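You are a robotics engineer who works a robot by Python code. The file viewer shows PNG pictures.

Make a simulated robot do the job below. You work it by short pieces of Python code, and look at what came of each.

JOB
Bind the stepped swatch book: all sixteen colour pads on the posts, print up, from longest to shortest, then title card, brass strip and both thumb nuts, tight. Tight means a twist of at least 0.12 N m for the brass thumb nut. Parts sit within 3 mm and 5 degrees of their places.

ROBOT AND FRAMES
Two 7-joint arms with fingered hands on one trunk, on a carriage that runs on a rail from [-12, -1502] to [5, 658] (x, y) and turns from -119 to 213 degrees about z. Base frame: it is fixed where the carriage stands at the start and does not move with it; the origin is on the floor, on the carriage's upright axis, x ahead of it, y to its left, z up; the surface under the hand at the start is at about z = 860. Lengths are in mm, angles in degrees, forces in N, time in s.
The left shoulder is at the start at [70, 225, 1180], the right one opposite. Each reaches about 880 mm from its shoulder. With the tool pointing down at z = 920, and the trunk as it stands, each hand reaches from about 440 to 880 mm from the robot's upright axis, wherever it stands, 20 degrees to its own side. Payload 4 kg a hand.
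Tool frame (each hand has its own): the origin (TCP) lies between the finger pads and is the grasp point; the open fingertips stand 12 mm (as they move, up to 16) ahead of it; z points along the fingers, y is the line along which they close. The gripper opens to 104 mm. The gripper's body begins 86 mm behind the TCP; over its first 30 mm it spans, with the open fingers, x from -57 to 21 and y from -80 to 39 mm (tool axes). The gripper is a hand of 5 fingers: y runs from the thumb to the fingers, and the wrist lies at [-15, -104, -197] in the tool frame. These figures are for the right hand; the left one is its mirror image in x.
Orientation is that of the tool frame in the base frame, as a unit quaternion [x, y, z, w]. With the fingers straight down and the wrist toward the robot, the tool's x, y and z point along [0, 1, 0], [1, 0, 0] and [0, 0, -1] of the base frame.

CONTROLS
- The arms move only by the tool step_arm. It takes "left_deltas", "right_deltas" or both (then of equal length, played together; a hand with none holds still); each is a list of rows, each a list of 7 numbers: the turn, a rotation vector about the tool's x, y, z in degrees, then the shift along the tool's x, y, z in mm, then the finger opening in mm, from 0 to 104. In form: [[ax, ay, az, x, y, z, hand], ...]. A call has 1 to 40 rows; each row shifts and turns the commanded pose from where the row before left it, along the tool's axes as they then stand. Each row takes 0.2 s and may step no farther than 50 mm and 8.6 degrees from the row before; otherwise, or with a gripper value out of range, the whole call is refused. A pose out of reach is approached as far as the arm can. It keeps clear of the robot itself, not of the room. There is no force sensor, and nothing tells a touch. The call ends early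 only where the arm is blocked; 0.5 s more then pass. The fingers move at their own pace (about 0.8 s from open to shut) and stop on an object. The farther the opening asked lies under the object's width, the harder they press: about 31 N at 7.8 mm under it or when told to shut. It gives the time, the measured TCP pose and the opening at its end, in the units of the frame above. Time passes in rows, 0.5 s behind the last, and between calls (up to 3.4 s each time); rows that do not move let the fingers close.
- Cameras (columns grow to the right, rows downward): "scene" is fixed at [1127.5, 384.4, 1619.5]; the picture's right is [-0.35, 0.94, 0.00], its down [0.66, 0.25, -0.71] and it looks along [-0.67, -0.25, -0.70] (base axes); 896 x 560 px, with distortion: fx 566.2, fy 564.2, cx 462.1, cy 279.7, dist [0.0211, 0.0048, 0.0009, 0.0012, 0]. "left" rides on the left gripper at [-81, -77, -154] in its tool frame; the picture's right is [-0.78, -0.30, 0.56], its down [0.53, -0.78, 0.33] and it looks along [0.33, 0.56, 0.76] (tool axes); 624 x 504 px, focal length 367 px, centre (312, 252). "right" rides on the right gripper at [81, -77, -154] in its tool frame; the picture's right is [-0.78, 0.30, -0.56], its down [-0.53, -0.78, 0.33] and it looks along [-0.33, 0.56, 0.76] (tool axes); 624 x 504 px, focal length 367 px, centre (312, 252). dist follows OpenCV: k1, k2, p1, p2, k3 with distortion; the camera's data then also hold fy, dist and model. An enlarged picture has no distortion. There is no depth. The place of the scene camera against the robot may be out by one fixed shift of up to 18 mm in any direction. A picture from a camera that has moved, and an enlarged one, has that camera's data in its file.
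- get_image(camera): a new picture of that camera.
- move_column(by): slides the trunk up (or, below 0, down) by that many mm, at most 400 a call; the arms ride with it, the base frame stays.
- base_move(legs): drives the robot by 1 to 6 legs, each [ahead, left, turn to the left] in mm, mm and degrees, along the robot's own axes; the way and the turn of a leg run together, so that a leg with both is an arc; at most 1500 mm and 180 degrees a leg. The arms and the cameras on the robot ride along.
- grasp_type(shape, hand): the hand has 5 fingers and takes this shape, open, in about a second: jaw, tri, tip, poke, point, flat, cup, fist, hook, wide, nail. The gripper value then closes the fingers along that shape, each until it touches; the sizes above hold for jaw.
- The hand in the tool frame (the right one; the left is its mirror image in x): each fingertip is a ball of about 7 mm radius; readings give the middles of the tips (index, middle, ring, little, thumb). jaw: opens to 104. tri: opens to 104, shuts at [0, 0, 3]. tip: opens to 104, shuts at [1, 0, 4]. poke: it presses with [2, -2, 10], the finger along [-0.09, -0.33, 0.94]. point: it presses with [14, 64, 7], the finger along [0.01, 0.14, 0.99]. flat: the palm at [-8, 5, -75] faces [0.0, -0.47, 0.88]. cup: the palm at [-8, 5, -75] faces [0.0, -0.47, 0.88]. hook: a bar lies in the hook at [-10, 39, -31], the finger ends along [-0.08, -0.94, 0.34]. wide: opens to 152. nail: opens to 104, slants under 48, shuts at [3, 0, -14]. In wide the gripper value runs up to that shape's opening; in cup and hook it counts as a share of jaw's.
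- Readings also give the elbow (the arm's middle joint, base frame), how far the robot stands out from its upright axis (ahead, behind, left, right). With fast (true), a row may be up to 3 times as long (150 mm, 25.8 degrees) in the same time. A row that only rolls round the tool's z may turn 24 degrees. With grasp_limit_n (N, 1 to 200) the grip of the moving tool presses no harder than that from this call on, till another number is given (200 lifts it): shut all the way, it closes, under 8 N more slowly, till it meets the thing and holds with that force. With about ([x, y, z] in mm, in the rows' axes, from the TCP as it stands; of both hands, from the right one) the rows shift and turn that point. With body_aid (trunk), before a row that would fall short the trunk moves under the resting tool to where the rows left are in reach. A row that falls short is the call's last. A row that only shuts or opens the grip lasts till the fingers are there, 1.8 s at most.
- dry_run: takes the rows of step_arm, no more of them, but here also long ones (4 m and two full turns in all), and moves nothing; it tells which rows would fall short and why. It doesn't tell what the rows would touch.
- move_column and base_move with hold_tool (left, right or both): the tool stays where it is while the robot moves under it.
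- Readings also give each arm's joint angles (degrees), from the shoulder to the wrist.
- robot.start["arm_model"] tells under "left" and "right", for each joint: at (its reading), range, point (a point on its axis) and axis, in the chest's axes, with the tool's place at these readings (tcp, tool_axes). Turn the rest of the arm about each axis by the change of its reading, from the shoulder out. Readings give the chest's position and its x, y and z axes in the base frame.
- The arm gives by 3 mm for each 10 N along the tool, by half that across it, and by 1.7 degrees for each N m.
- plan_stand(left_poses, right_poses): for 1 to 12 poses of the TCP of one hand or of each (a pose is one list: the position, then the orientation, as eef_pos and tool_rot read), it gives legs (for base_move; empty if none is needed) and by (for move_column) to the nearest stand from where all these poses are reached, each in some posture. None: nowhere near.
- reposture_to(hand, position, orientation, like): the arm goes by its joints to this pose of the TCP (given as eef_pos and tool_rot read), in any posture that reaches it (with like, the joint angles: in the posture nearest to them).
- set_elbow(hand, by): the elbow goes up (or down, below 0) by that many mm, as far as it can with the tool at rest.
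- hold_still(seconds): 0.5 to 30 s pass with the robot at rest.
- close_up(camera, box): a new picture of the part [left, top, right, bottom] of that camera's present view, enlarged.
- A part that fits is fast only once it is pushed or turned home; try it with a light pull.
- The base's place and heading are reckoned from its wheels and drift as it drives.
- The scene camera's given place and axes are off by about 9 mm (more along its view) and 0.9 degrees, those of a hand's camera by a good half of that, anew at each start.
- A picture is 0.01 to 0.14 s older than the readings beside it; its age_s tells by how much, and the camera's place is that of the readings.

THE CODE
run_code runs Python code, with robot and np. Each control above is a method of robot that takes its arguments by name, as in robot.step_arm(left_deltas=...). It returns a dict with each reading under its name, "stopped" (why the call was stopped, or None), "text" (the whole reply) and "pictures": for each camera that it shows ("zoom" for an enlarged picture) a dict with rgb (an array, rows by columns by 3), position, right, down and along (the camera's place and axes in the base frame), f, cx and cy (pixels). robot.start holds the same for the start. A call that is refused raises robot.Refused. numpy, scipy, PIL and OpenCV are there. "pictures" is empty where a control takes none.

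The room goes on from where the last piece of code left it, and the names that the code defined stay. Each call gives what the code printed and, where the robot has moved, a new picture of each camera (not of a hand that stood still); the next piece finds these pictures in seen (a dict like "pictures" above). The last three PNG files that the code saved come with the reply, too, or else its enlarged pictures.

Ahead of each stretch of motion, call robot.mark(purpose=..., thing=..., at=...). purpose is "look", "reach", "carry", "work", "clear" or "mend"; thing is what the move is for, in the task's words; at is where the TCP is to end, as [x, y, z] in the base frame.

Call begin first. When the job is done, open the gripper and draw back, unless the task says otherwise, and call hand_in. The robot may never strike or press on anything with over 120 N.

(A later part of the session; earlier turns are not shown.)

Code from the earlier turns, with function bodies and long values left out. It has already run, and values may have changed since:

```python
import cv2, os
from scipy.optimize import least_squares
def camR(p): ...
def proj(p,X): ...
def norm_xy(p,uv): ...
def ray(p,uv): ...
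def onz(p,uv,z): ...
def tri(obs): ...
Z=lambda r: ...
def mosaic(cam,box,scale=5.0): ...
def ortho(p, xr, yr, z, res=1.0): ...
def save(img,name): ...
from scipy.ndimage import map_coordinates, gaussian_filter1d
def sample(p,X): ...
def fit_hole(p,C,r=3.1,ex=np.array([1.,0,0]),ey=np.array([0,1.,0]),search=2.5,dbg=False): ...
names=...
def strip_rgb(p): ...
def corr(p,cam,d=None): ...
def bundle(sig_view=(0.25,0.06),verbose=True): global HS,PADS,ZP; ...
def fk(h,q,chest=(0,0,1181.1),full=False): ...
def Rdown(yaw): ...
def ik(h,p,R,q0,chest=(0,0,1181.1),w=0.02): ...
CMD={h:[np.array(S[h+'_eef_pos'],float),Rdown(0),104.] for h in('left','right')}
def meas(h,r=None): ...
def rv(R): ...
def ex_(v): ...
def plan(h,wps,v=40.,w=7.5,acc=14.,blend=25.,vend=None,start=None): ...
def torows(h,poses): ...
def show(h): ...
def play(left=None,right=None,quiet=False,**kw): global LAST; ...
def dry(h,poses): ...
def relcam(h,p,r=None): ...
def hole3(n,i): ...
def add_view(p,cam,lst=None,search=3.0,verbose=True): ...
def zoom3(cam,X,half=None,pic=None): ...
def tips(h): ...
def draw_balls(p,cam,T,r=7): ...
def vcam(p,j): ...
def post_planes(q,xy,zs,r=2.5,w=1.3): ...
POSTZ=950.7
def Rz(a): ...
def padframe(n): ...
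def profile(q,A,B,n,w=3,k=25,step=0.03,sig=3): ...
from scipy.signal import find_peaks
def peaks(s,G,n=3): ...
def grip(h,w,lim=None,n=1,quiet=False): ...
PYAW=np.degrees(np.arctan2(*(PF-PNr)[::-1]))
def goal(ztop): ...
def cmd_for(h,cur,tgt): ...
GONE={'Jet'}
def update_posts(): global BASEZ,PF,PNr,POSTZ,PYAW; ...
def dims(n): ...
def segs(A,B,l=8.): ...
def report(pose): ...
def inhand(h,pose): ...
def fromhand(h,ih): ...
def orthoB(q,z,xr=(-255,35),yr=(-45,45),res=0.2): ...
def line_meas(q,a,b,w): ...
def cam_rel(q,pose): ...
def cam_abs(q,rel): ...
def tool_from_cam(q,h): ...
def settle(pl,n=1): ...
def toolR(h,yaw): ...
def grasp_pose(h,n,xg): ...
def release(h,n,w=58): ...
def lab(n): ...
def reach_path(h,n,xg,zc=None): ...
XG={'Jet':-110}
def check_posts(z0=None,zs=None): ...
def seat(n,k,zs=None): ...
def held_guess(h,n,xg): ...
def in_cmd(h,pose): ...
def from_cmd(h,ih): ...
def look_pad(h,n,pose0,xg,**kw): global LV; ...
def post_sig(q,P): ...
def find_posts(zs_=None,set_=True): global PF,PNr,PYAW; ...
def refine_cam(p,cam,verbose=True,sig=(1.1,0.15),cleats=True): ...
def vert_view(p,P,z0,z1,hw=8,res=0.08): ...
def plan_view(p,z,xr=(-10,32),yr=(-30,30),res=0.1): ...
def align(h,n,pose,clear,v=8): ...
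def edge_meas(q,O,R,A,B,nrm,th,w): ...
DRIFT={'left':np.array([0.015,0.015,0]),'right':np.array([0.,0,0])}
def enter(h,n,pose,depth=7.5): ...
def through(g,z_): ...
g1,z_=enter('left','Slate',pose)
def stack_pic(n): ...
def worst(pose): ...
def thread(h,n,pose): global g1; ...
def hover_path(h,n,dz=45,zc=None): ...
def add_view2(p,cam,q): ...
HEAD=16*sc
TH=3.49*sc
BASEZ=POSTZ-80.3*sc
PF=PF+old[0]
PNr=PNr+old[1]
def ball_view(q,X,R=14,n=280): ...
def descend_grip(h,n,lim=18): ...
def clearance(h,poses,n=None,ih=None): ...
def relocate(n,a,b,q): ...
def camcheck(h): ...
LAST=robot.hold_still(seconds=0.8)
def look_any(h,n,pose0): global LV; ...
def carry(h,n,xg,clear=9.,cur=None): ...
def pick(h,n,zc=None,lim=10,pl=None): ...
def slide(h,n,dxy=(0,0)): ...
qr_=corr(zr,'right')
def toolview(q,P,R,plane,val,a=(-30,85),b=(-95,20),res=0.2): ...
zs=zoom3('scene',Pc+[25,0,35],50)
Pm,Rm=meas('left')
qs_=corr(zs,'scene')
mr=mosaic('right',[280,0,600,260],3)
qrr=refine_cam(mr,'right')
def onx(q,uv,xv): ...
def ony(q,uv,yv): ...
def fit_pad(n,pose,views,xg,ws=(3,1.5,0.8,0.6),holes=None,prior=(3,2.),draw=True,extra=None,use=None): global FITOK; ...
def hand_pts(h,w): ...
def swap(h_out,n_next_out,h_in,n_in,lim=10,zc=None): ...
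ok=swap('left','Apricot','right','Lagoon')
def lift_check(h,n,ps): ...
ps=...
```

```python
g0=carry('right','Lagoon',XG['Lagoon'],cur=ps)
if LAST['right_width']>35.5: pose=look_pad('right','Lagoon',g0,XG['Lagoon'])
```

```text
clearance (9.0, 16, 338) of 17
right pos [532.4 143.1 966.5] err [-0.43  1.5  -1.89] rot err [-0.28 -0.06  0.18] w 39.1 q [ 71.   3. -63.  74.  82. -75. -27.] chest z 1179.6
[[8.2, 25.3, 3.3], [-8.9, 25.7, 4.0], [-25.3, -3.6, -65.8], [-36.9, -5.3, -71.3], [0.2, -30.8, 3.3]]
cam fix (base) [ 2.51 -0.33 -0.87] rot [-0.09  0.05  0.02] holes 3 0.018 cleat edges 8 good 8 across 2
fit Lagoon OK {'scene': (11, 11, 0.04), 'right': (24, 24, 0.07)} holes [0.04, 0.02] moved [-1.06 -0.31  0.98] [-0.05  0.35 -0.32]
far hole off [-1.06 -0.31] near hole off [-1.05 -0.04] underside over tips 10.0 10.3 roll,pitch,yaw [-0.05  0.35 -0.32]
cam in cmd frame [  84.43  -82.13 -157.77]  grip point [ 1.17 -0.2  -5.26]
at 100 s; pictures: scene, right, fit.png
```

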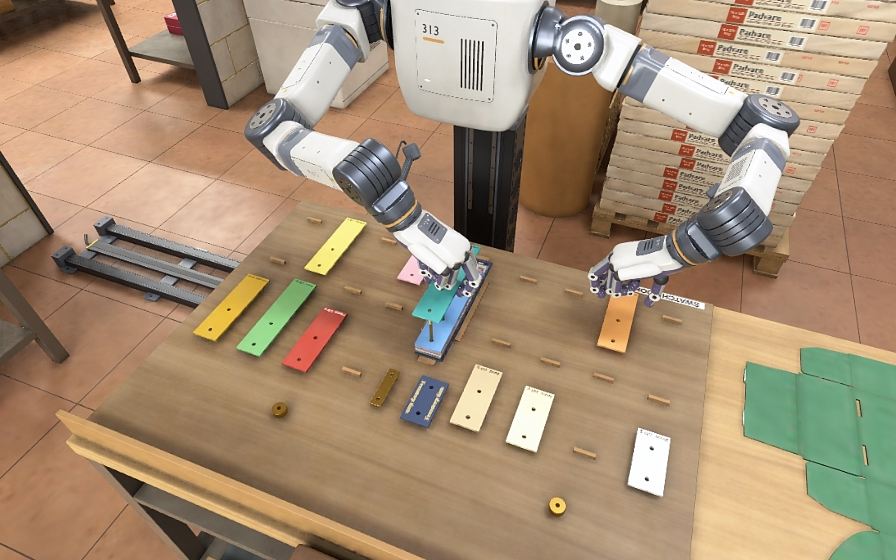

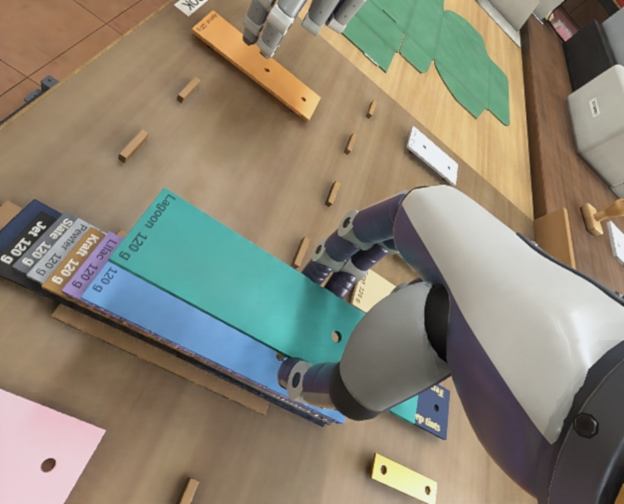

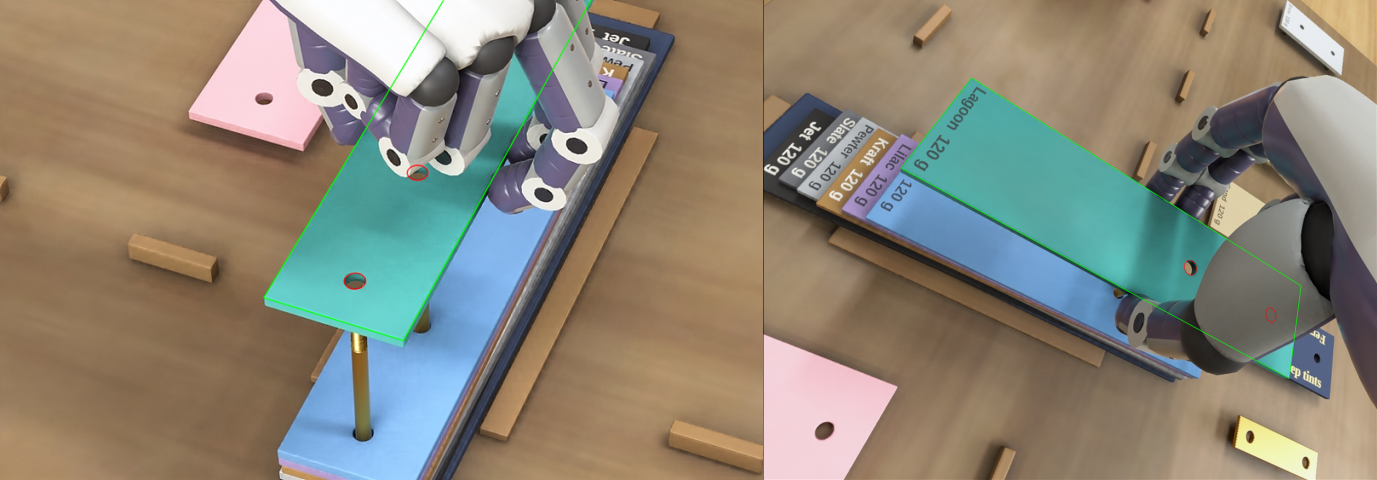

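```python
def thread(h,n,pose):
    global g1
    if not FITOK: print('fit poor: stop'); return None
    if worst(pose)>0.7 or abs(rv(pose[1]@Rz(PYAW).T)).max()>0.7:
        g0=align(h,n,pose,2.5); pose=look_pad(h,n,g0,XG[n])
        if not FITOK or worst(pose)>2.2: print('stop for a look'); globals()['pose']=pose; return None
    globals()['pose']=pose
    g1,z_=enter(h,n,pose); zh=zoom3(h,[*PNr,POSTZ],90)
    save(np.hstack([cv2.resize(z_['rgb'],(700,440)),cv2.resize(zh['rgb'],(545,440))]),'holes.png'); return g1
thread('right','Lagoon',pose);
```

```text
right pos [533.3 140.8 958.8] err [-0.56 -0.75 -1.72] rot err [-0.33  0.18 -0.02] w 39.2 q [ 70.   3. -64.  74.  82. -75. -27.] chest z 1179.6
cam fix (base) [ 1.53 -0.75  0.65] rot [-0.12 -0.08 -0.04] holes 4 0.025 cleat edges 8 good 8 across 2
fit Lagoon OK {'scene': (13, 13, 0.04), 'right': (24, 24, 0.06)} holes [0.04, 0.04] moved [-0.17 -0.57 -0.4 ] [-0.39  0.43  0.47]
far hole off [-0.17 -0.57] near hole off [-0.17 -0.96] underside over tips 2.1 2.5 roll,pitch,yaw [-0.39  0.43  0.47]
cam in cmd frame [  84.41  -82.53 -158.24]  grip point [ 1.02 -1.29 -5.18]
right pos [532.9 143.8 948.8] err [-1.11  1.18 -1.64] rot err [-0.16  0.15 -0.25] w 39.2 q [ 69.   4. -64.  74.  80. -73. -27.] chest z 1179.6
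at 103 s; pictures: scene, right, fit.png, holes.png
```

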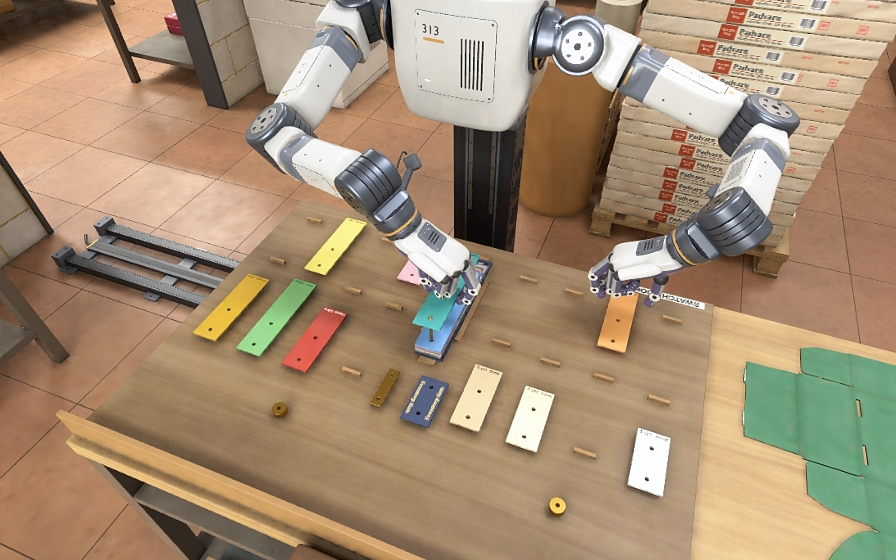

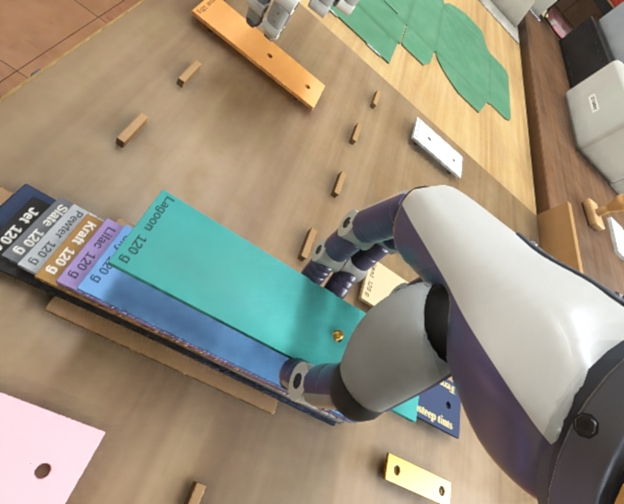

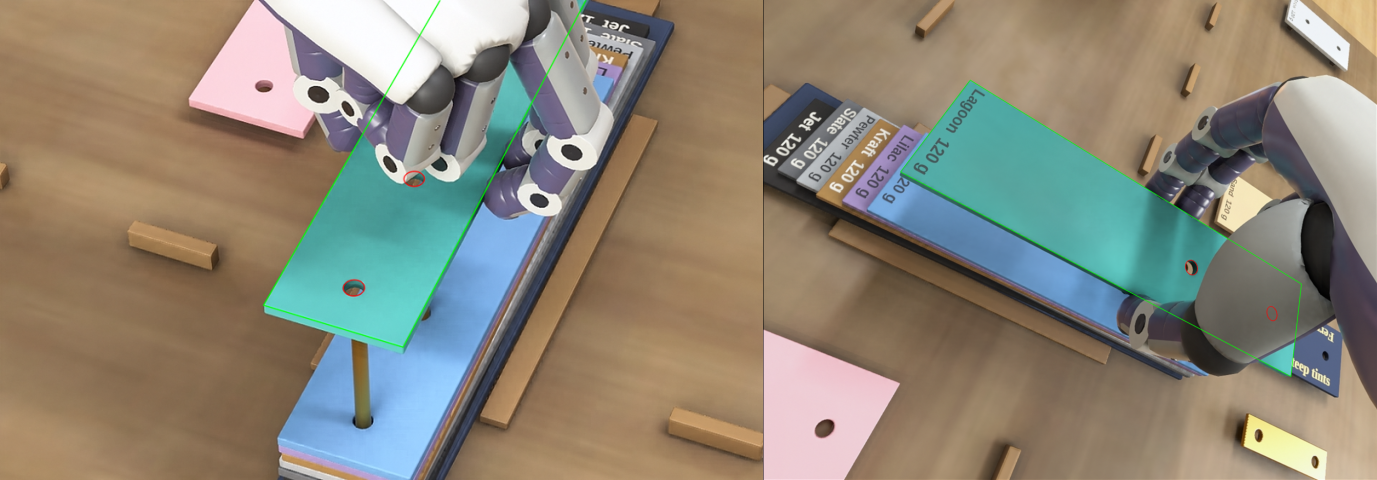

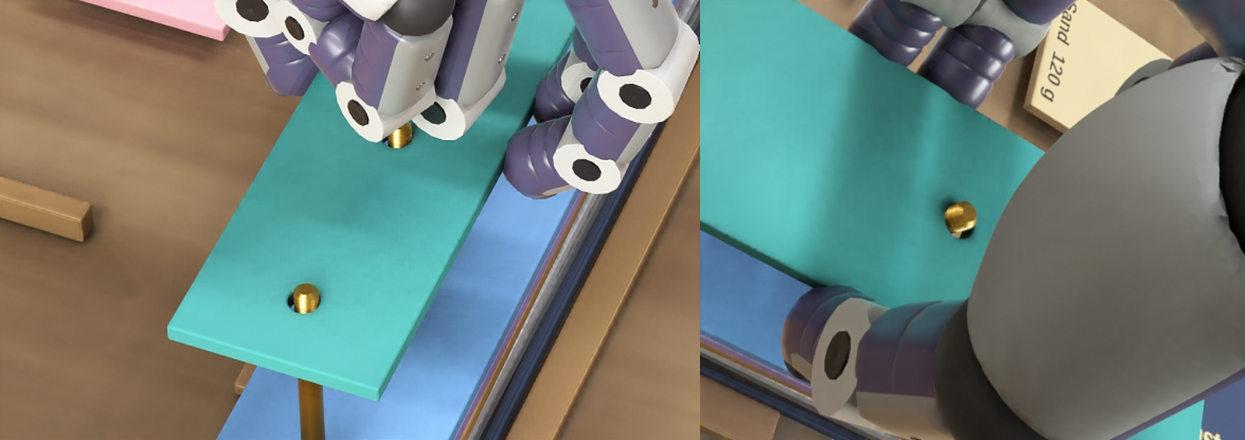

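```python
p,R,w=CMD['right']; print(clearance('right',[(np.array([p[0],p[1],BASEZ+TH*6+14.6]),R,40)]))
slide('right','Lagoon',(0,0.6))
save(np.hstack([cv2.resize(zoom3('scene',[560,142,920],60)['rgb'],(800,503)),cv2.resize(zoom3('left',[560,142,925],70)['rgb'],(623,503))]),'a.png')
```

```text
(6.1, 0, 9)
right pos [534.3 143.9 903.2] err [ 0.29  0.68 -3.13] rot err [-0.16  0.04 -0.25] w 39.2 q [ 66.   4. -67.  73.  80. -69. -30.] chest z 1178.9
at 104 s; pictures: scene, right, a.png
```

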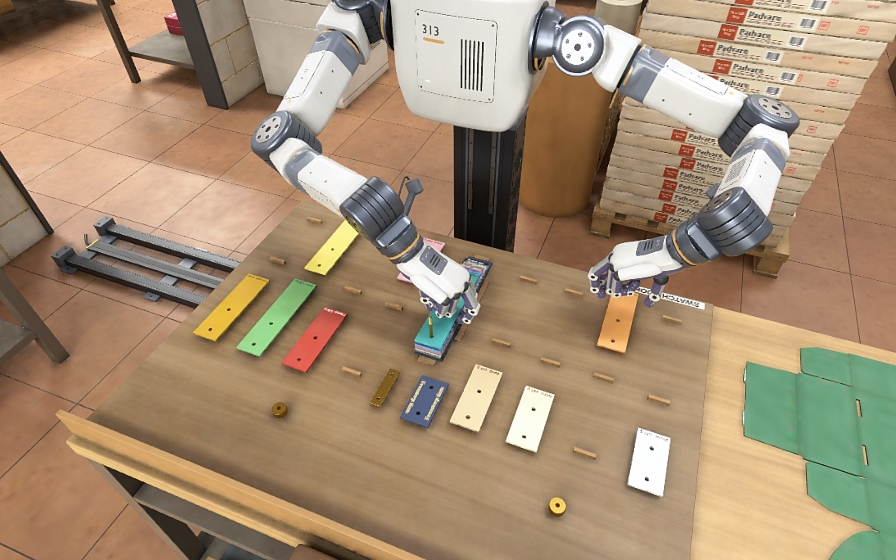

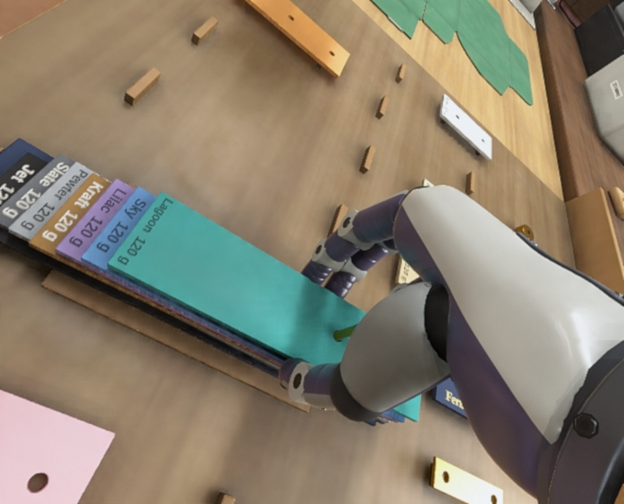

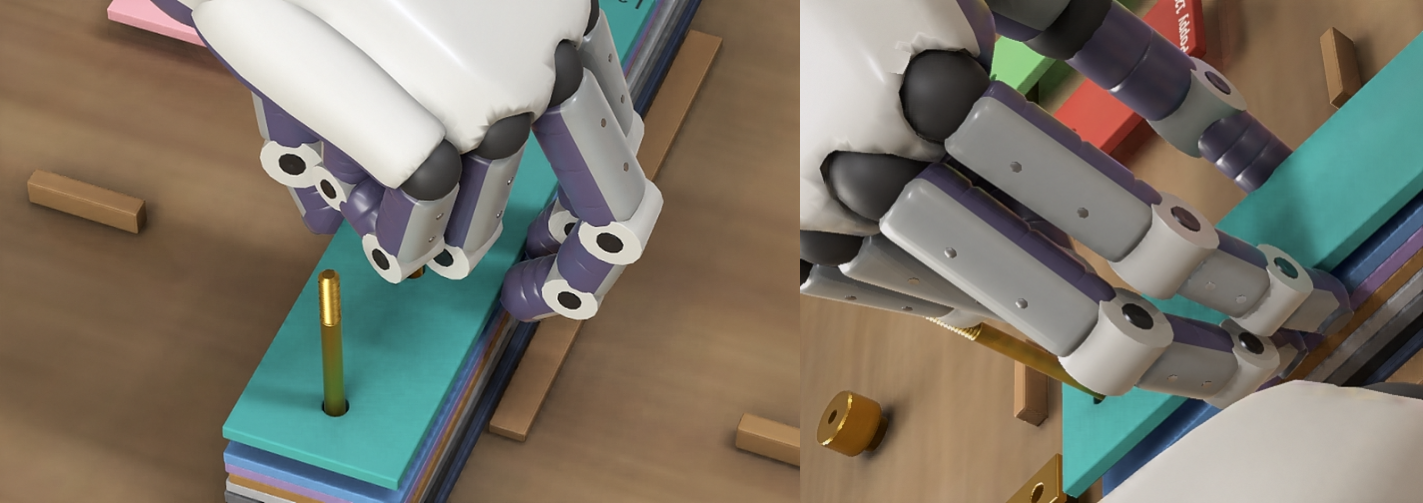

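```python
BIAS={'left':[np.array([0.3,1.2,0.3]),np.array([0,0.,-0.3])],'right':[np.array([0.3,-1.0,0.]),np.array([-0.3,-1.0,0.])]}
def reach_path(h,n,xg,zc=None):
    g,R=grasp_pose(h,n,xg); p0,R0,w0=CMD[h]; zc=zc or POSTZ+34; sg=np.sign(g[1]-p0[1])
    wps=[([p0[0],p0[1],zc],R0,60)]
    if abs(g[1]-p0[1])>130: wps.append(([p0[0]+(g[0]-p0[0])*0.3,p0[1]+sg*70,zc-4],R0,60))
    wps+=[([g[0],g[1],g[2]+(42 if abs(g[1]-p0[1])>130 else zc-6-g[2])],R,60),(g,R,60,18)]
    return plan(h,wps,v=40,acc=12,blend=14),g
def hover_path(h,n,dz=45,zc=None):
    g,R=grasp_pose(h,n,XG[n]); p0,R0,w0=CMD[h]; zc=zc or POSTZ+34; sg=np.sign(g[1]-p0[1])
    return plan(h,[([p0[0],p0[1],zc],R0,60),([p0[0]+(g[0]-p0[0])*0.3,p0[1]+sg*70,zc-4],R0,60),(g+[0,0,dz],R,60)],v=40,acc=12,blend=14)
def next_same(h,n_old,n):
    global pose,g0
    release(h,n_old); ok=pick(h,n); stack_pic(n_old)
    if ok:
        g0=carry(h,n,XG[n])
        if LAST[h+'_width']>35.5: pose=look_pad(h,n,g0,XG[n]); thread(h,n,pose)
next_same('right','Lagoon','Fern')
```

```text
clearance (6.1, 0, 9)
right pos [ 632.6 -126.8  882.1] err [ 0.1   0.72 -0.89] rot err [0.12 0.23 0.02] w 59.6 q [ 64.  26. -55.  62.  92. -80. -64.] chest z 1178.7
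right pos [ 632.5 -126.7  882.2] err [ 0.    0.82 -0.79] rot err [0.   0.11 0.02] w 40.0 q [ 64.  26. -55.  62.  92. -80. -64.] chest z 1178.7
[[8.3, 26.8, 3.9], [-8.1, 27.0, 4.1], [-24.7, -7.2, -63.5], [-36.1, -8.7, -68.2], [-0.6, -27.9, 3.1]]
post shift [-0.32 -1.06] match 0.96; post shift [-0.27 -1.12] match 0.94; gap 47.89 yaw -0.33
seat Lagoon right edge off at tail, head [[-0.6], [-0.3]]
clearance (9.0, 14, 239) of 15
right pos [533.4 141.5 965.1] err [-0.5  -1.15 -2.39] rot err [ 0.28  0.03 -0.01] w 40.0 q [ 70.   4. -63.  75.  81. -74. -26.] chest z 1178.8
[[8.3, 26.8, 3.9], [-8.1, 27.0, 4.1], [-24.7, -4.8, -65.5], [-37.1, -6.1, -70.8], [0.5, -27.7, 3.0]]
cam fix (base) [ 0.69 -0.31  0.81] rot [-0.11  0.07  0.  ] holes 3 0.003 cleat edges 8 good 8 across 2
fit Fern OK {'scene': (13, 13, 0.05), 'right': (22, 21, 0.03)} holes [0.04, 0.05] moved [0.04 2.12 0.53] [ 0.55 -0.25  0.44]
far hole off [0.04 2.12] near hole off [0.04 1.75] underside over tips 9.5 9.3 roll,pitch,yaw [ 0.55 -0.25  0.44]
cam in cmd frame [  84.49  -84.02 -157.27]  grip point [ 1.28  0.37 -5.48]
right pos [533.9 140.4 959.1] err [ 0.03 -0.66 -1.65] rot err [-0.09  0.01 -0.02] w 40.0 q [ 70.   4. -64.  75.  80. -74. -26.] chest z 1178.8
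cam fix (base) [ 0.81  0.17 -0.65] rot [-0.11  0.02 -0.02] holes 4 0.03 cleat edges 8 good 8 across 2
fit Fern OK {'scene': (13, 13, 0.04), 'right': (22, 22, 0.05)} holes [0.07, 0.08] moved [0.64 0.2  0.59] [-0.01  0.05 -0.1 ]
far hole off [0.64 0.2 ] near hole off [0.64 0.28] underside over tips 3.1 3.1 roll,pitch,yaw [-0.01  0.05 -0.1 ]
cam in cmd frame [  83.75  -83.32 -158.2 ]  grip point [ 1.9   0.62 -4.85]
right pos [533.8 141.  948.9] err [ 0.57  0.26 -1.2 ] rot err [ 0.01  0.06 -0.12] w 40.0 q [ 69.   4. -64.  75.  80. -74. -27.] chest z 1178.8
at 116 s; pictures: scene, right, stack.png, fit.png, holes.png
```

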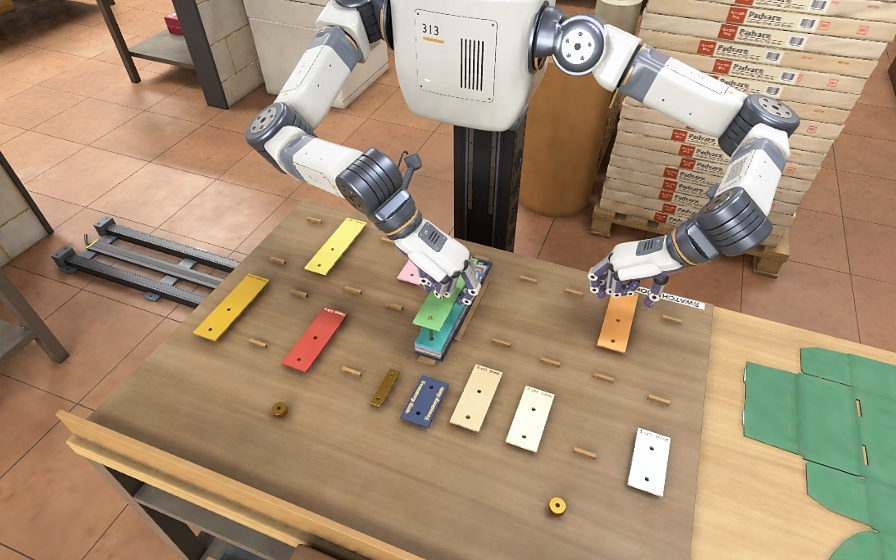

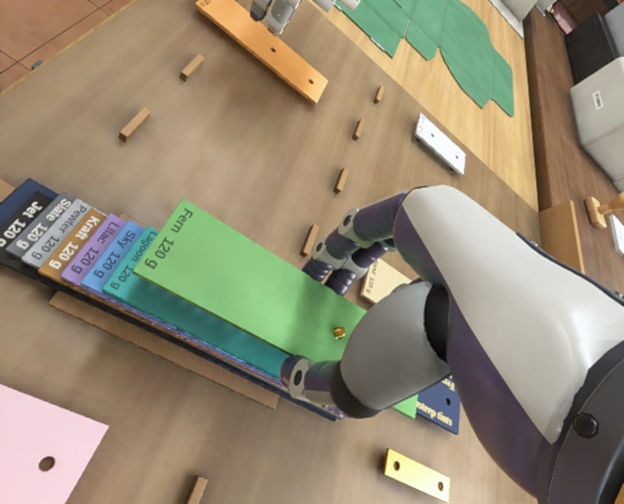

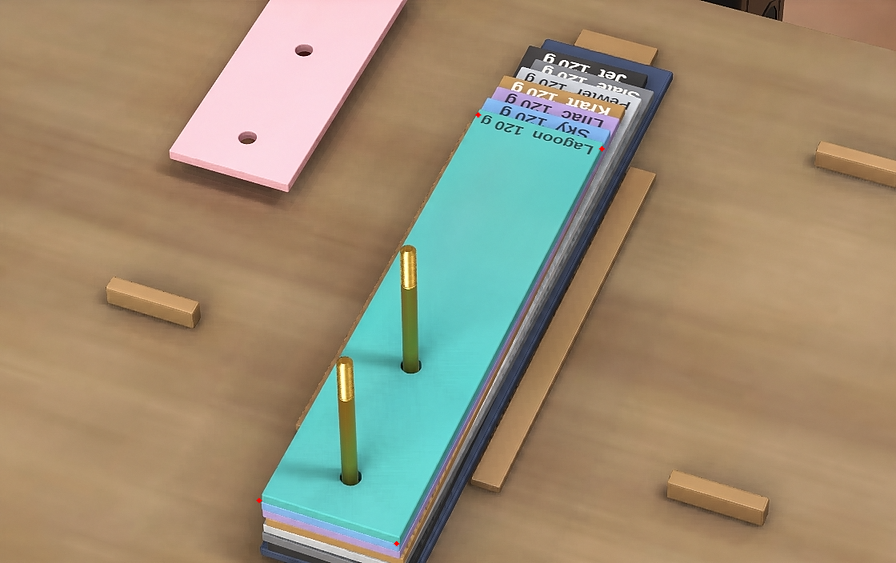

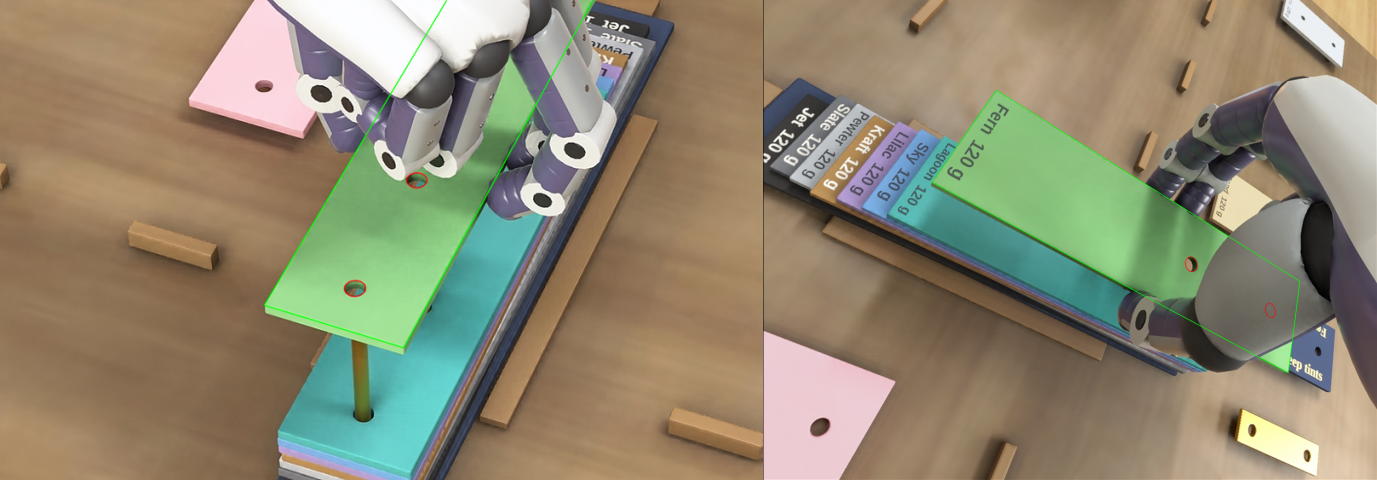

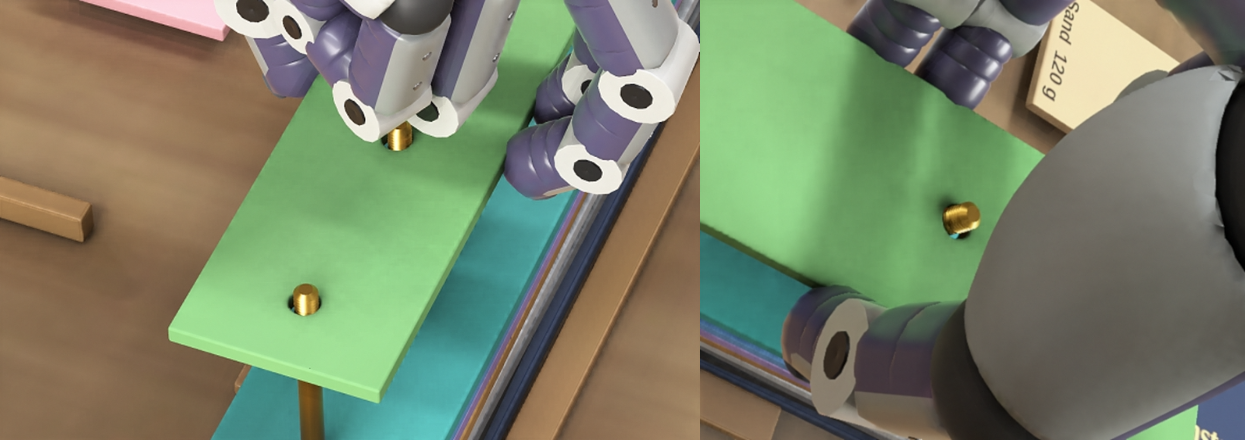

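```python
BIAS['right']=[np.array([0.5,-0.1,0.2]),np.array([0,-0.2,0.2])]
slide('right','Fern',(0,0.3)); next_same('right','Fern','Lemon')
```

```text
right pos [532.9 140.3 908. ] err [-0.33 -0.74 -1.81] rot err [ 0.13  0.06 -0.12] w 40.2 q [ 66.   4. -67.  74.  79. -70. -29.] chest z 1178.9
clearance (4.9, 0, 9)
right pos [ 432.2 -127.   881.4] err [-0.49 -0.89 -1.59] rot err [0.   0.34 0.07] w 59.1 q [ 48.  51. -56. 114.  89. -69. -38.] chest z 1178.6
right pos [ 432.3 -126.9  881.7] err [-0.39 -0.79 -1.29] rot err [0.   0.23 0.07] w 40.4 q [ 48.  51. -56. 114.  89. -69. -38.] chest z 1178.6
[[8.9, 26.0, 4.5], [-8.4, 27.0, 4.1], [-25.4, -6.5, -62.6], [-36.6, -8.3, -67.5], [-1.0, -27.8, 2.6]]
post shift [-0.34 -1.08] match 0.96; post shift [-0.34 -1.15] match 0.94; gap 47.94 yaw -0.32
seat Fern right edge off at tail, head [[-1.3], [-1.5]]
clearance (9.0, 14, 338) of 15
right pos [533.2 141.8 966.1] err [-0.4   0.05 -1.16] rot err [0.   0.03 0.18] w 39.2 q [ 71.   4. -64.  76.  80. -74. -26.] chest z 1180.6
[[8.9, 26.0, 4.5], [-8.4, 26.9, 4.5], [-25.2, -4.2, -65.5], [-36.9, -4.8, -70.1], [-1.0, -27.8, 2.6]]
cam fix (base) [ 0.84  0.26 -1.09] rot [-0.   -0.02  0.08] holes 4 0.032 cleat edges 8 good 8 across 2
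fit Lemon OK {'scene': (13, 13, 0.03), 'right': (20, 20, 0.0)} holes [0.03, 0.02] moved [-0.4   1.08  0.42] [ 0.13 -0.33  0.08]
far hole off [-0.4   1.08] near hole off [-0.4   1.01] underside over tips 9.4 9.1 roll,pitch,yaw [ 0.13 -0.33  0.08]
cam in cmd frame [  84.01  -83.72 -157.91]  grip point [ 1.09  0.58 -5.45]
right pos [533.7 140.7 959.6] err [-0.32 -0.07 -1.12] rot err [ 0.02  0.15 -0.2 ] w 39.2 q [ 70.   4. -64.  75.  80. -74. -26.] chest z 1180.6
cam fix (base) [ 0.87 -0.   -0.52] rot [-0.   -0.03  0.03] holes 3 0.025 cleat edges 8 good 8 across 2
fit Lemon OK {'scene': (13, 13, 0.04), 'right': (20, 20, 0.01)} holes [0.03, 0.02] moved [-0.2  -0.63  0.17] [ 0.05  0.08 -0.46]
far hole off [-0.2  -0.63] near hole off [-0.2  -0.24] underside over tips 2.7 2.7 roll,pitch,yaw [ 0.05  0.08 -0.46]
cam in cmd frame [  84.33  -83.15 -158.5 ]  grip point [ 0.87  0.46 -5.2 ]
right pos [533.4 141.5 948.7] err [-0.82  0.62 -1.76] rot err [ 0.07  0.24 -0.09] w 39.2 q [ 69.   4. -64.  75.  80. -73. -27.] chest z 1180.6
at 130 s; pictures: scene, stack.png, fit.png, holes.png
```

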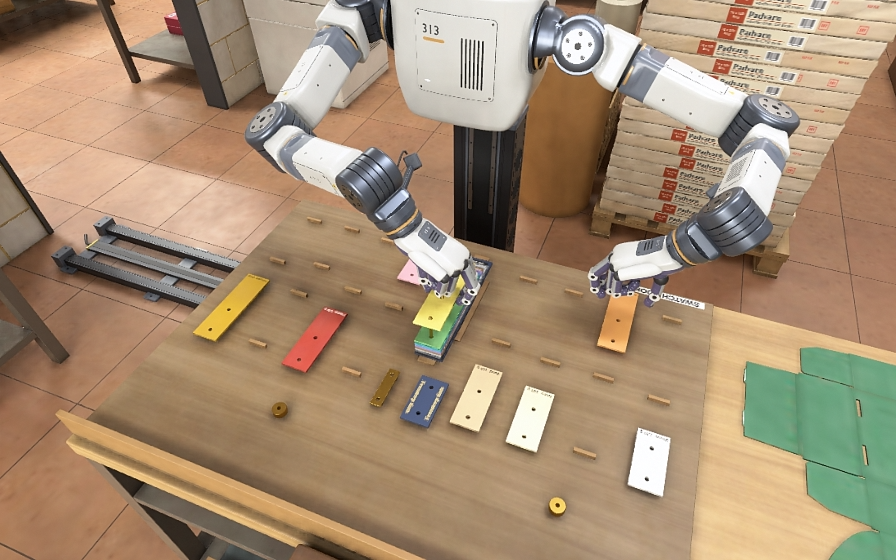

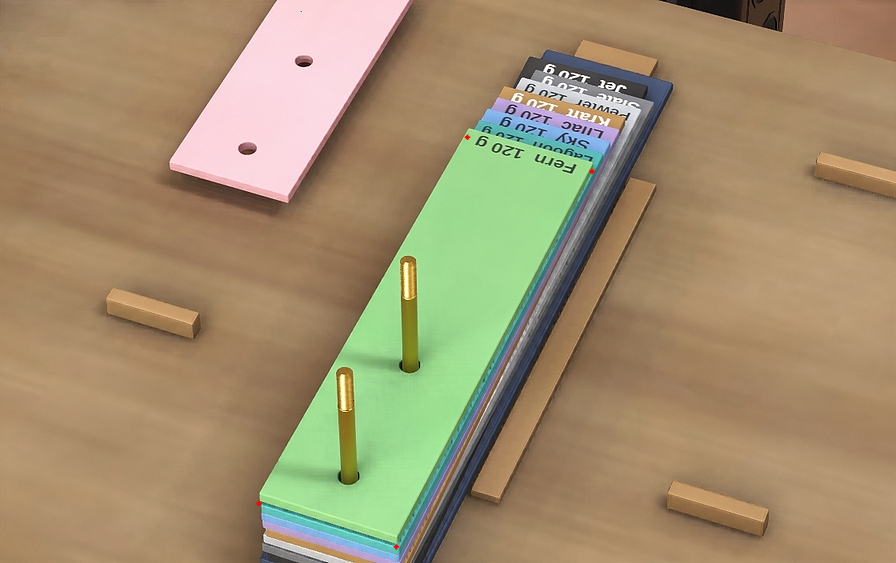

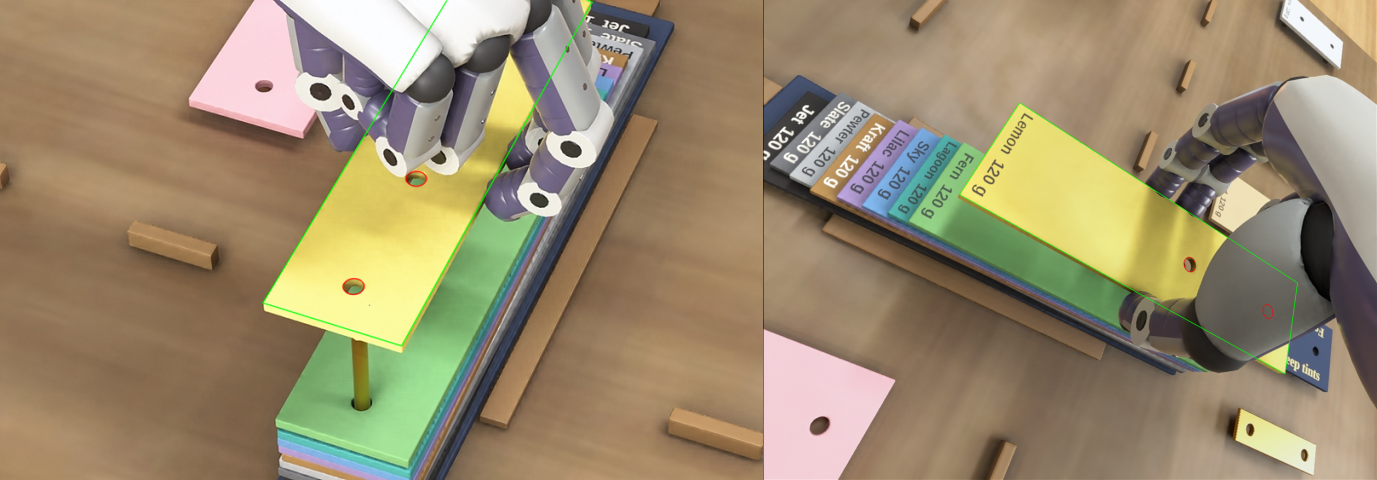

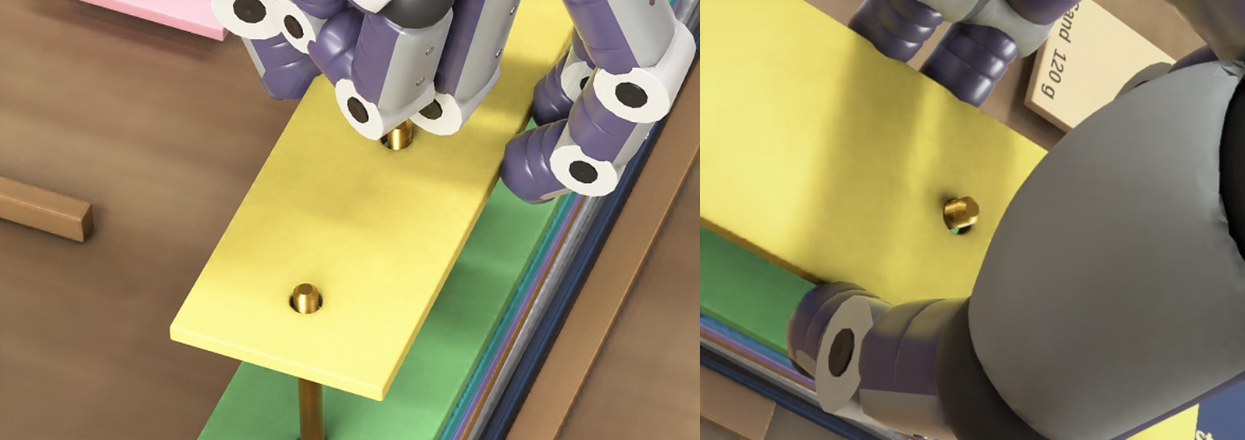

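```python
LAY=3.65
def slide(h,n,dxy=(0,0)):
    k=names.index(n); p,R,w=CMD[h]; zt=BASEZ+LAY*k+(14.0 if h=='left' else 14.4); dz=p[2]-zt
    d=np.r_[dxy,0]; p1=p-[0,0,dz]+DRIFT[h]*dz+d
    robot.mark(purpose='carry',thing=lab(n),at=list(map(float,p1)))
    return play(**{h:plan(h,[(p+d-[0,0,min(8,dz/2)],R,w),(p1,R,w)],v=13,acc=5,blend=3)})
slide('right','Lemon',(0,0.1)); release('right','Lemon'); ok=pick('right','Old gold'); stack_pic('Lemon')
def top_pose(n,h,z0):
    D=dims(n); hw,hd,tl=D['hw'],D['head'],D['tail']
    mh=mosaic(h,[60,0,400,260] if h=='left' else [130,0,564,260],3.5); q=refine_cam(mh,h)
    qs=corr(zoom3('scene',[PF[0]+tl/2,PF[1],z0],70),'scene'); sg=1 if h=='left' else -1
    use={'scene':[(s,(0,-1,0)) for s in segs((hd-2,-hw,0),(tl+2,-hw,0),12)]+[(s,(-1,0,0)) for s in segs((tl,-hw+2,0),(tl,hw-2,0))]+[(s,(1,0,0)) for s in segs((hd,-hw+2,0),(hd,hw-2,0))],
         h:[(s,(0,-sg,0)) for s in segs((-20,-sg*hw,0),(tl+2,-sg*hw,0),12)]}
    ps=fit_pad(n,goal(z0),[(qs,'scene'),(q,h)],tl/2,ws=(1.8,1,.6),holes=(),use=use,prior=(2,0.3)); print('top z',ps[0][2],'per layer',(ps[0][2]-BASEZ)/(names.index(n)+1),'off',ps[0][:2]-PF); return ps
top_pose('Lemon','left',BASEZ+LAY*9);
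```

```text
right pos [534.8 140.3 912.4] err [ 0.58 -0.68 -2.01] rot err [ 0.18  0.35 -0.09] w 39.9 q [ 66.   4. -66.  74.  78. -71. -30.] chest z 1180.6
clearance (6.1, 0, 9)
right pos [ 630.8 -213.8  881.8] err [-1.1  -1.38 -1.19] rot err [0.   0.11 0.  ] w 59.4 q [ 63.  33. -53.  60.  95. -84. -72.] chest z 1178.8
right pos [ 630.8 -213.8  882. ] err [-1.1  -1.38 -0.99] rot err [0.   0.11 0.  ] w 41.1 q [ 63.  33. -53.  60.  95. -84. -72.] chest z 1178.8
[[8.9, 27.4, 3.6], [-9.3, 28.4, 3.4], [-24.4, -6.1, -62.2], [-35.0, -8.6, -67.8], [0.0, -28.1, 2.7]]
post shift [-0.34 -1.08] match 0.93; post shift [-0.34 -1.15] match 0.86; gap 47.94 yaw -0.32
seat Lemon right edge off at tail, head [[-2.5], [-1.1]]
cam fix (base) [ 0.93 -0.94  2.32] rot [ 0.14 -0.09 -0.22] holes 2 0.065 cleat edges 10 good 10 across 5
fit Lemon POOR {'scene': (21, 21, 0.0), 'left': (9, 5, 0.21)} holes [] moved [1.5  0.34 2.23] [0.1  0.71 0.33]
top z 905.894221338763 per layer 3.897811056343585 off [1.5  0.34]
at 138 s; pictures: scene, right, stack.png, fit.png
```

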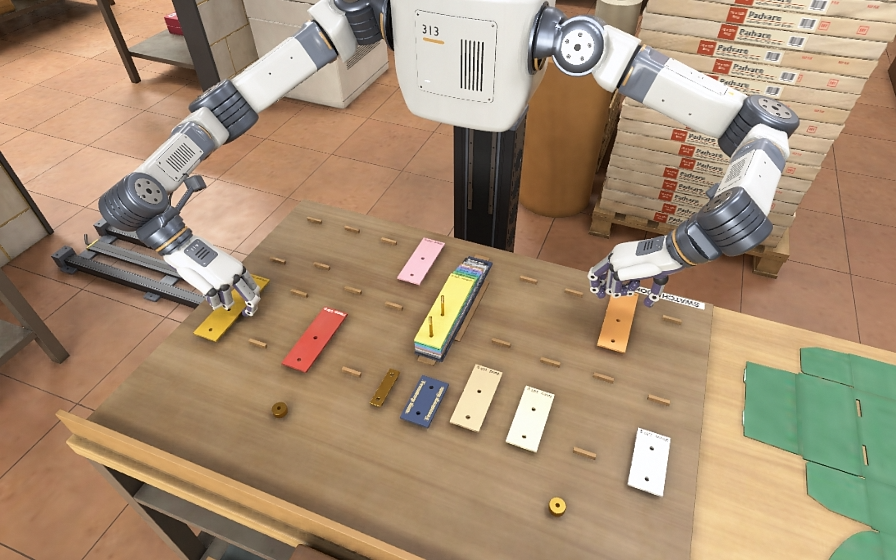

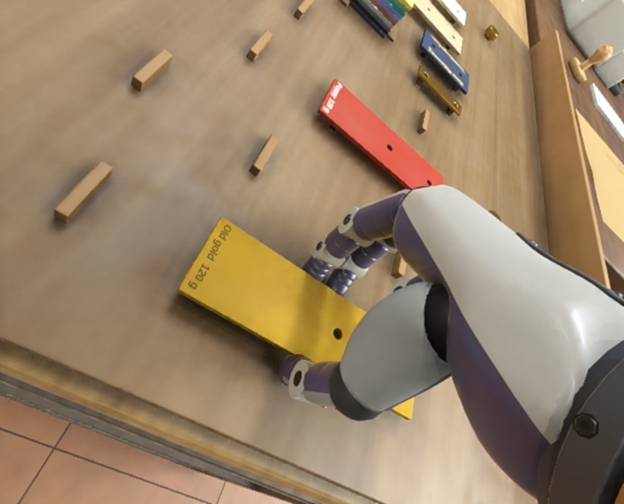

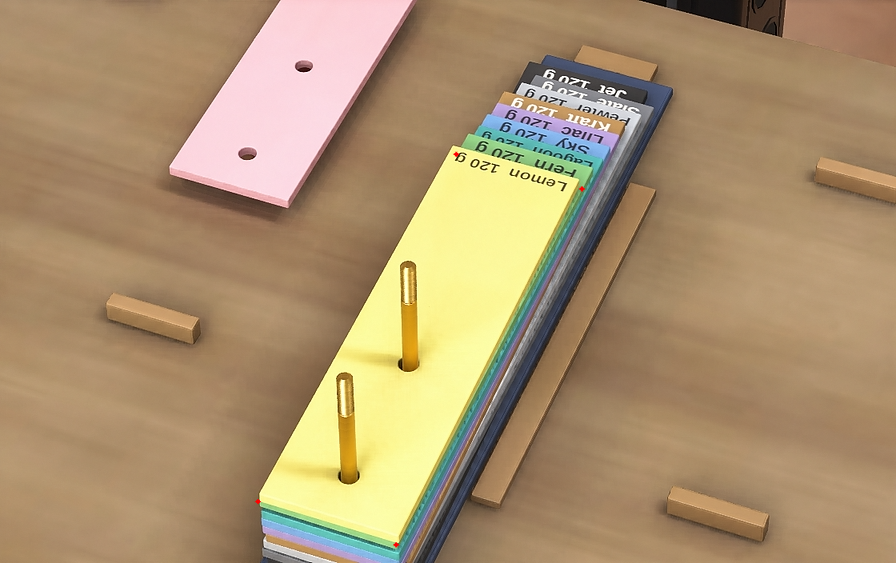

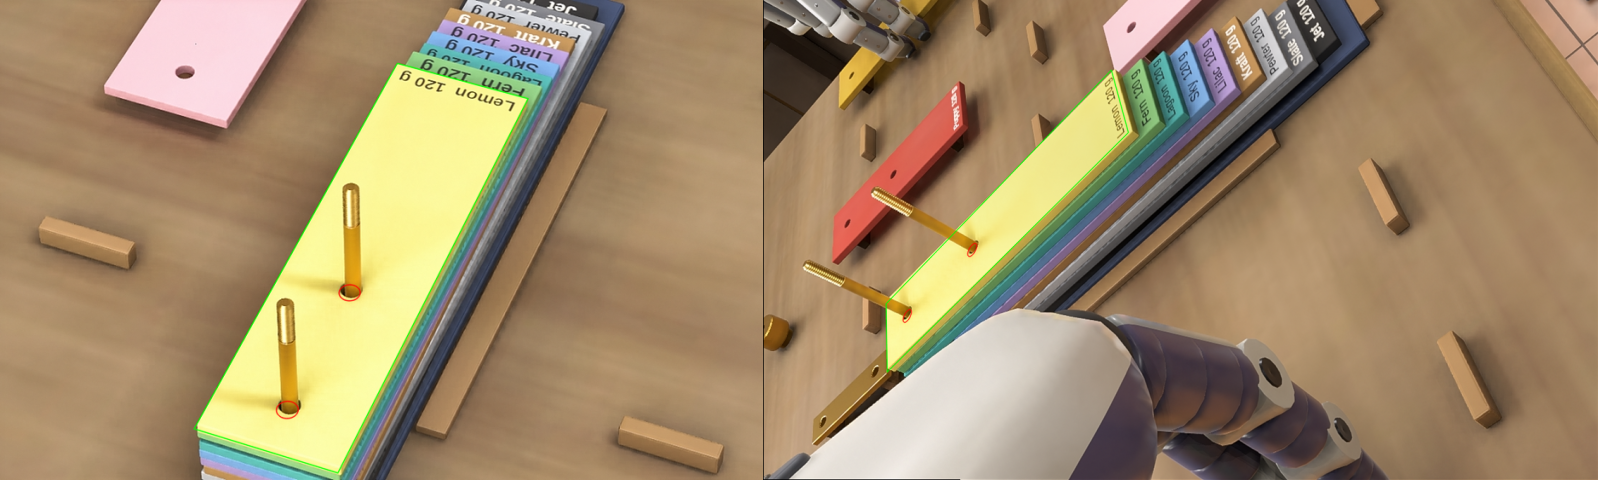

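```python
z1=zoom3('scene',[610,142,888],36); z2_=zoom3('left',[470,160,890],75)
q=corr(z1,'scene'); O,R=goal(BASEZ)
s=np.arange(-5,45,0.05); I=sample(q,O+(np.array([HEAD,0,0])+np.linspace(-12,12,20)[:,None,None]*np.array([0,1.,0])+s[None,:,None]*np.array([0,0,1.]))@R.T).mean(0)
G=np.linalg.norm(gaussian_filter1d(I,3,axis=0,order=1),axis=-1); i,_=find_peaks(G,height=1.2); print(s[i])
save(np.hstack([z1['rgb'],cv2.resize(z2_['rgb'],(697,z1['rgb'].shape[0]))]),'a.png')
```

```text
[-2.4  -1.7  -0.7   1.25  4.6   7.65  8.8   9.5  12.55 13.3  16.8  20.15 23.2  23.75 26.8  28.   29.15 31.9  35.05 36.15]
at 138 s; pictures: a.png
```

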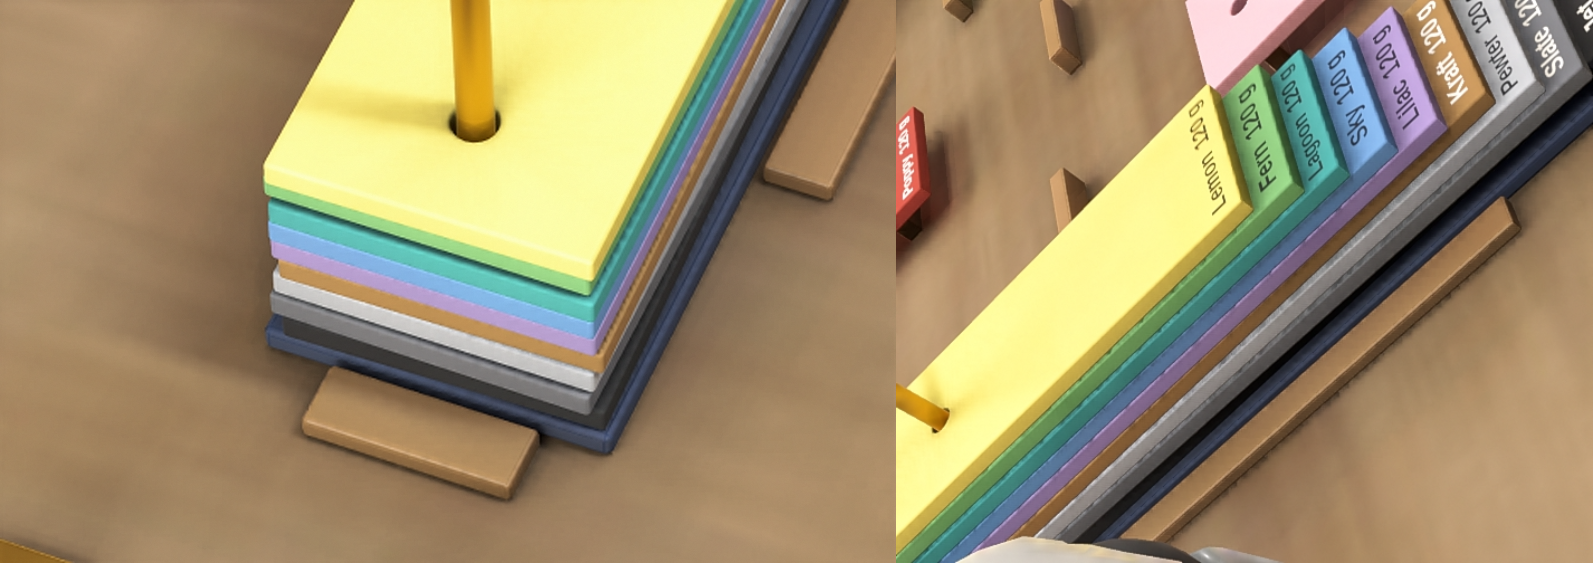

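```python
LAY=3.85
def stack_pic(n):
    k=names.index(n); z_=zoom3('scene',[530,143,BASEZ+LAY*(k+1)],85); find_posts()
    O,R=goal(BASEZ+LAY*(k+1)); q=corr(z_,'scene'); D=dims(n); tl=D['tail']; hw=D['hw']; ys=[]
    for xa in(tl+14,0):
        m=[edge_meas(q,O,R,np.array([xa-6,-hw,0]),np.array([xa+8,-hw,0]),np.array([0,-1.,0]),D['th'],3.)]
        ys.append([round(float(-(a[1]@(O+R@a[0]-q['position']))/(a[1]@R[:,1])),1) for a in m if a is not None])
    print('seat',n,'right edge off at tail, head',ys)
    im=z_['rgb'].copy(); C=np.array([(D['head'],hw,0),(D['head'],-hw,0),(tl,-hw,0),(tl,hw,0)])
    for u in proj(q,O+C@R.T): cv2.circle(im,tuple(np.int32(u*16)),32,(255,0,0),-1,cv2.LINE_AA,4)
    save(im,'stack.png')
BIAS['right']=[np.array([0.4,0.3,0.3]),np.array([0,0.3,0.1])]
g0=carry('right','Old gold',XG['Old gold'])
if LAST['right_width']>35.5: pose=look_pad('right','Old gold',g0,XG['Old gold']); thread('right','Old gold',pose)
```

```text
clearance (9.0, 16, 338) of 17
right pos [534.2 141.1 967.7] err [ 0.53 -0.24  0.55] rot err [ 0.11 -0.27  0.19] w 41.0 q [ 71.   4. -64.  76.  80. -74. -26.] chest z 1179.9
[[9.8, 27.1, 4.3], [-8.4, 27.4, 4.3], [-24.7, -3.7, -66.3], [-37.7, -4.7, -69.6], [0.0, -28.1, 2.7]]
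cam fix (base) [ 1.33 -1.28 -0.44] rot [-0.01  0.05  0.03] holes 3 0.006 cleat edges 8 good 8 across 2
fit Old gold OK {'scene': (10, 10, 0.06), 'right': (18, 18, 0.04)} holes [0.03, 0.06] moved [ 1.49 -0.44  1.31] [-0.24 -0.31 -0.54]
far hole off [ 1.49 -0.44] near hole off [1.5  0.01] underside over tips 10.3 10.1 roll,pitch,yaw [-0.24 -0.31 -0.54]
cam in cmd frame [  83.73  -83.99 -157.95]  grip point [ 2.93  0.15 -4.42]
right pos [532.5 139.8 960. ] err [ 0.31 -1.34  0.31] rot err [-0.36 -0.01  0.22] w 40.2 q [ 70.   4. -64.  76.  80. -74. -26.] chest z 1179.9
cam fix (base) [ 2.   -0.9   0.05] rot [-0.01 -0.    0.02] holes 3 0.011 cleat edges 8 good 8 across 2
fit Old gold OK {'scene': (12, 12, 0.05), 'right': (18, 18, 0.05)} holes [0.07, 0.05] moved [-0.79  0.68  0.13] [0.14 0.01 0.56]
far hole off [-0.79  0.68] near hole off [-0.79  0.21] underside over tips 2.6 2.6 roll,pitch,yaw [0.14 0.01 0.56]
cam in cmd frame [  84.52  -82.98 -159.25]  grip point [ 2.11  0.26 -4.3 ]
right pos [531.7 141.5 949.1] err [-1.27  0.39 -0.45] rot err [-0.21  0.12  0.09] w 40.2 q [ 69.   4. -65.  76.  79. -73. -27.] chest z 1179.9
at 144 s; pictures: scene, right, fit.png, holes.png
```

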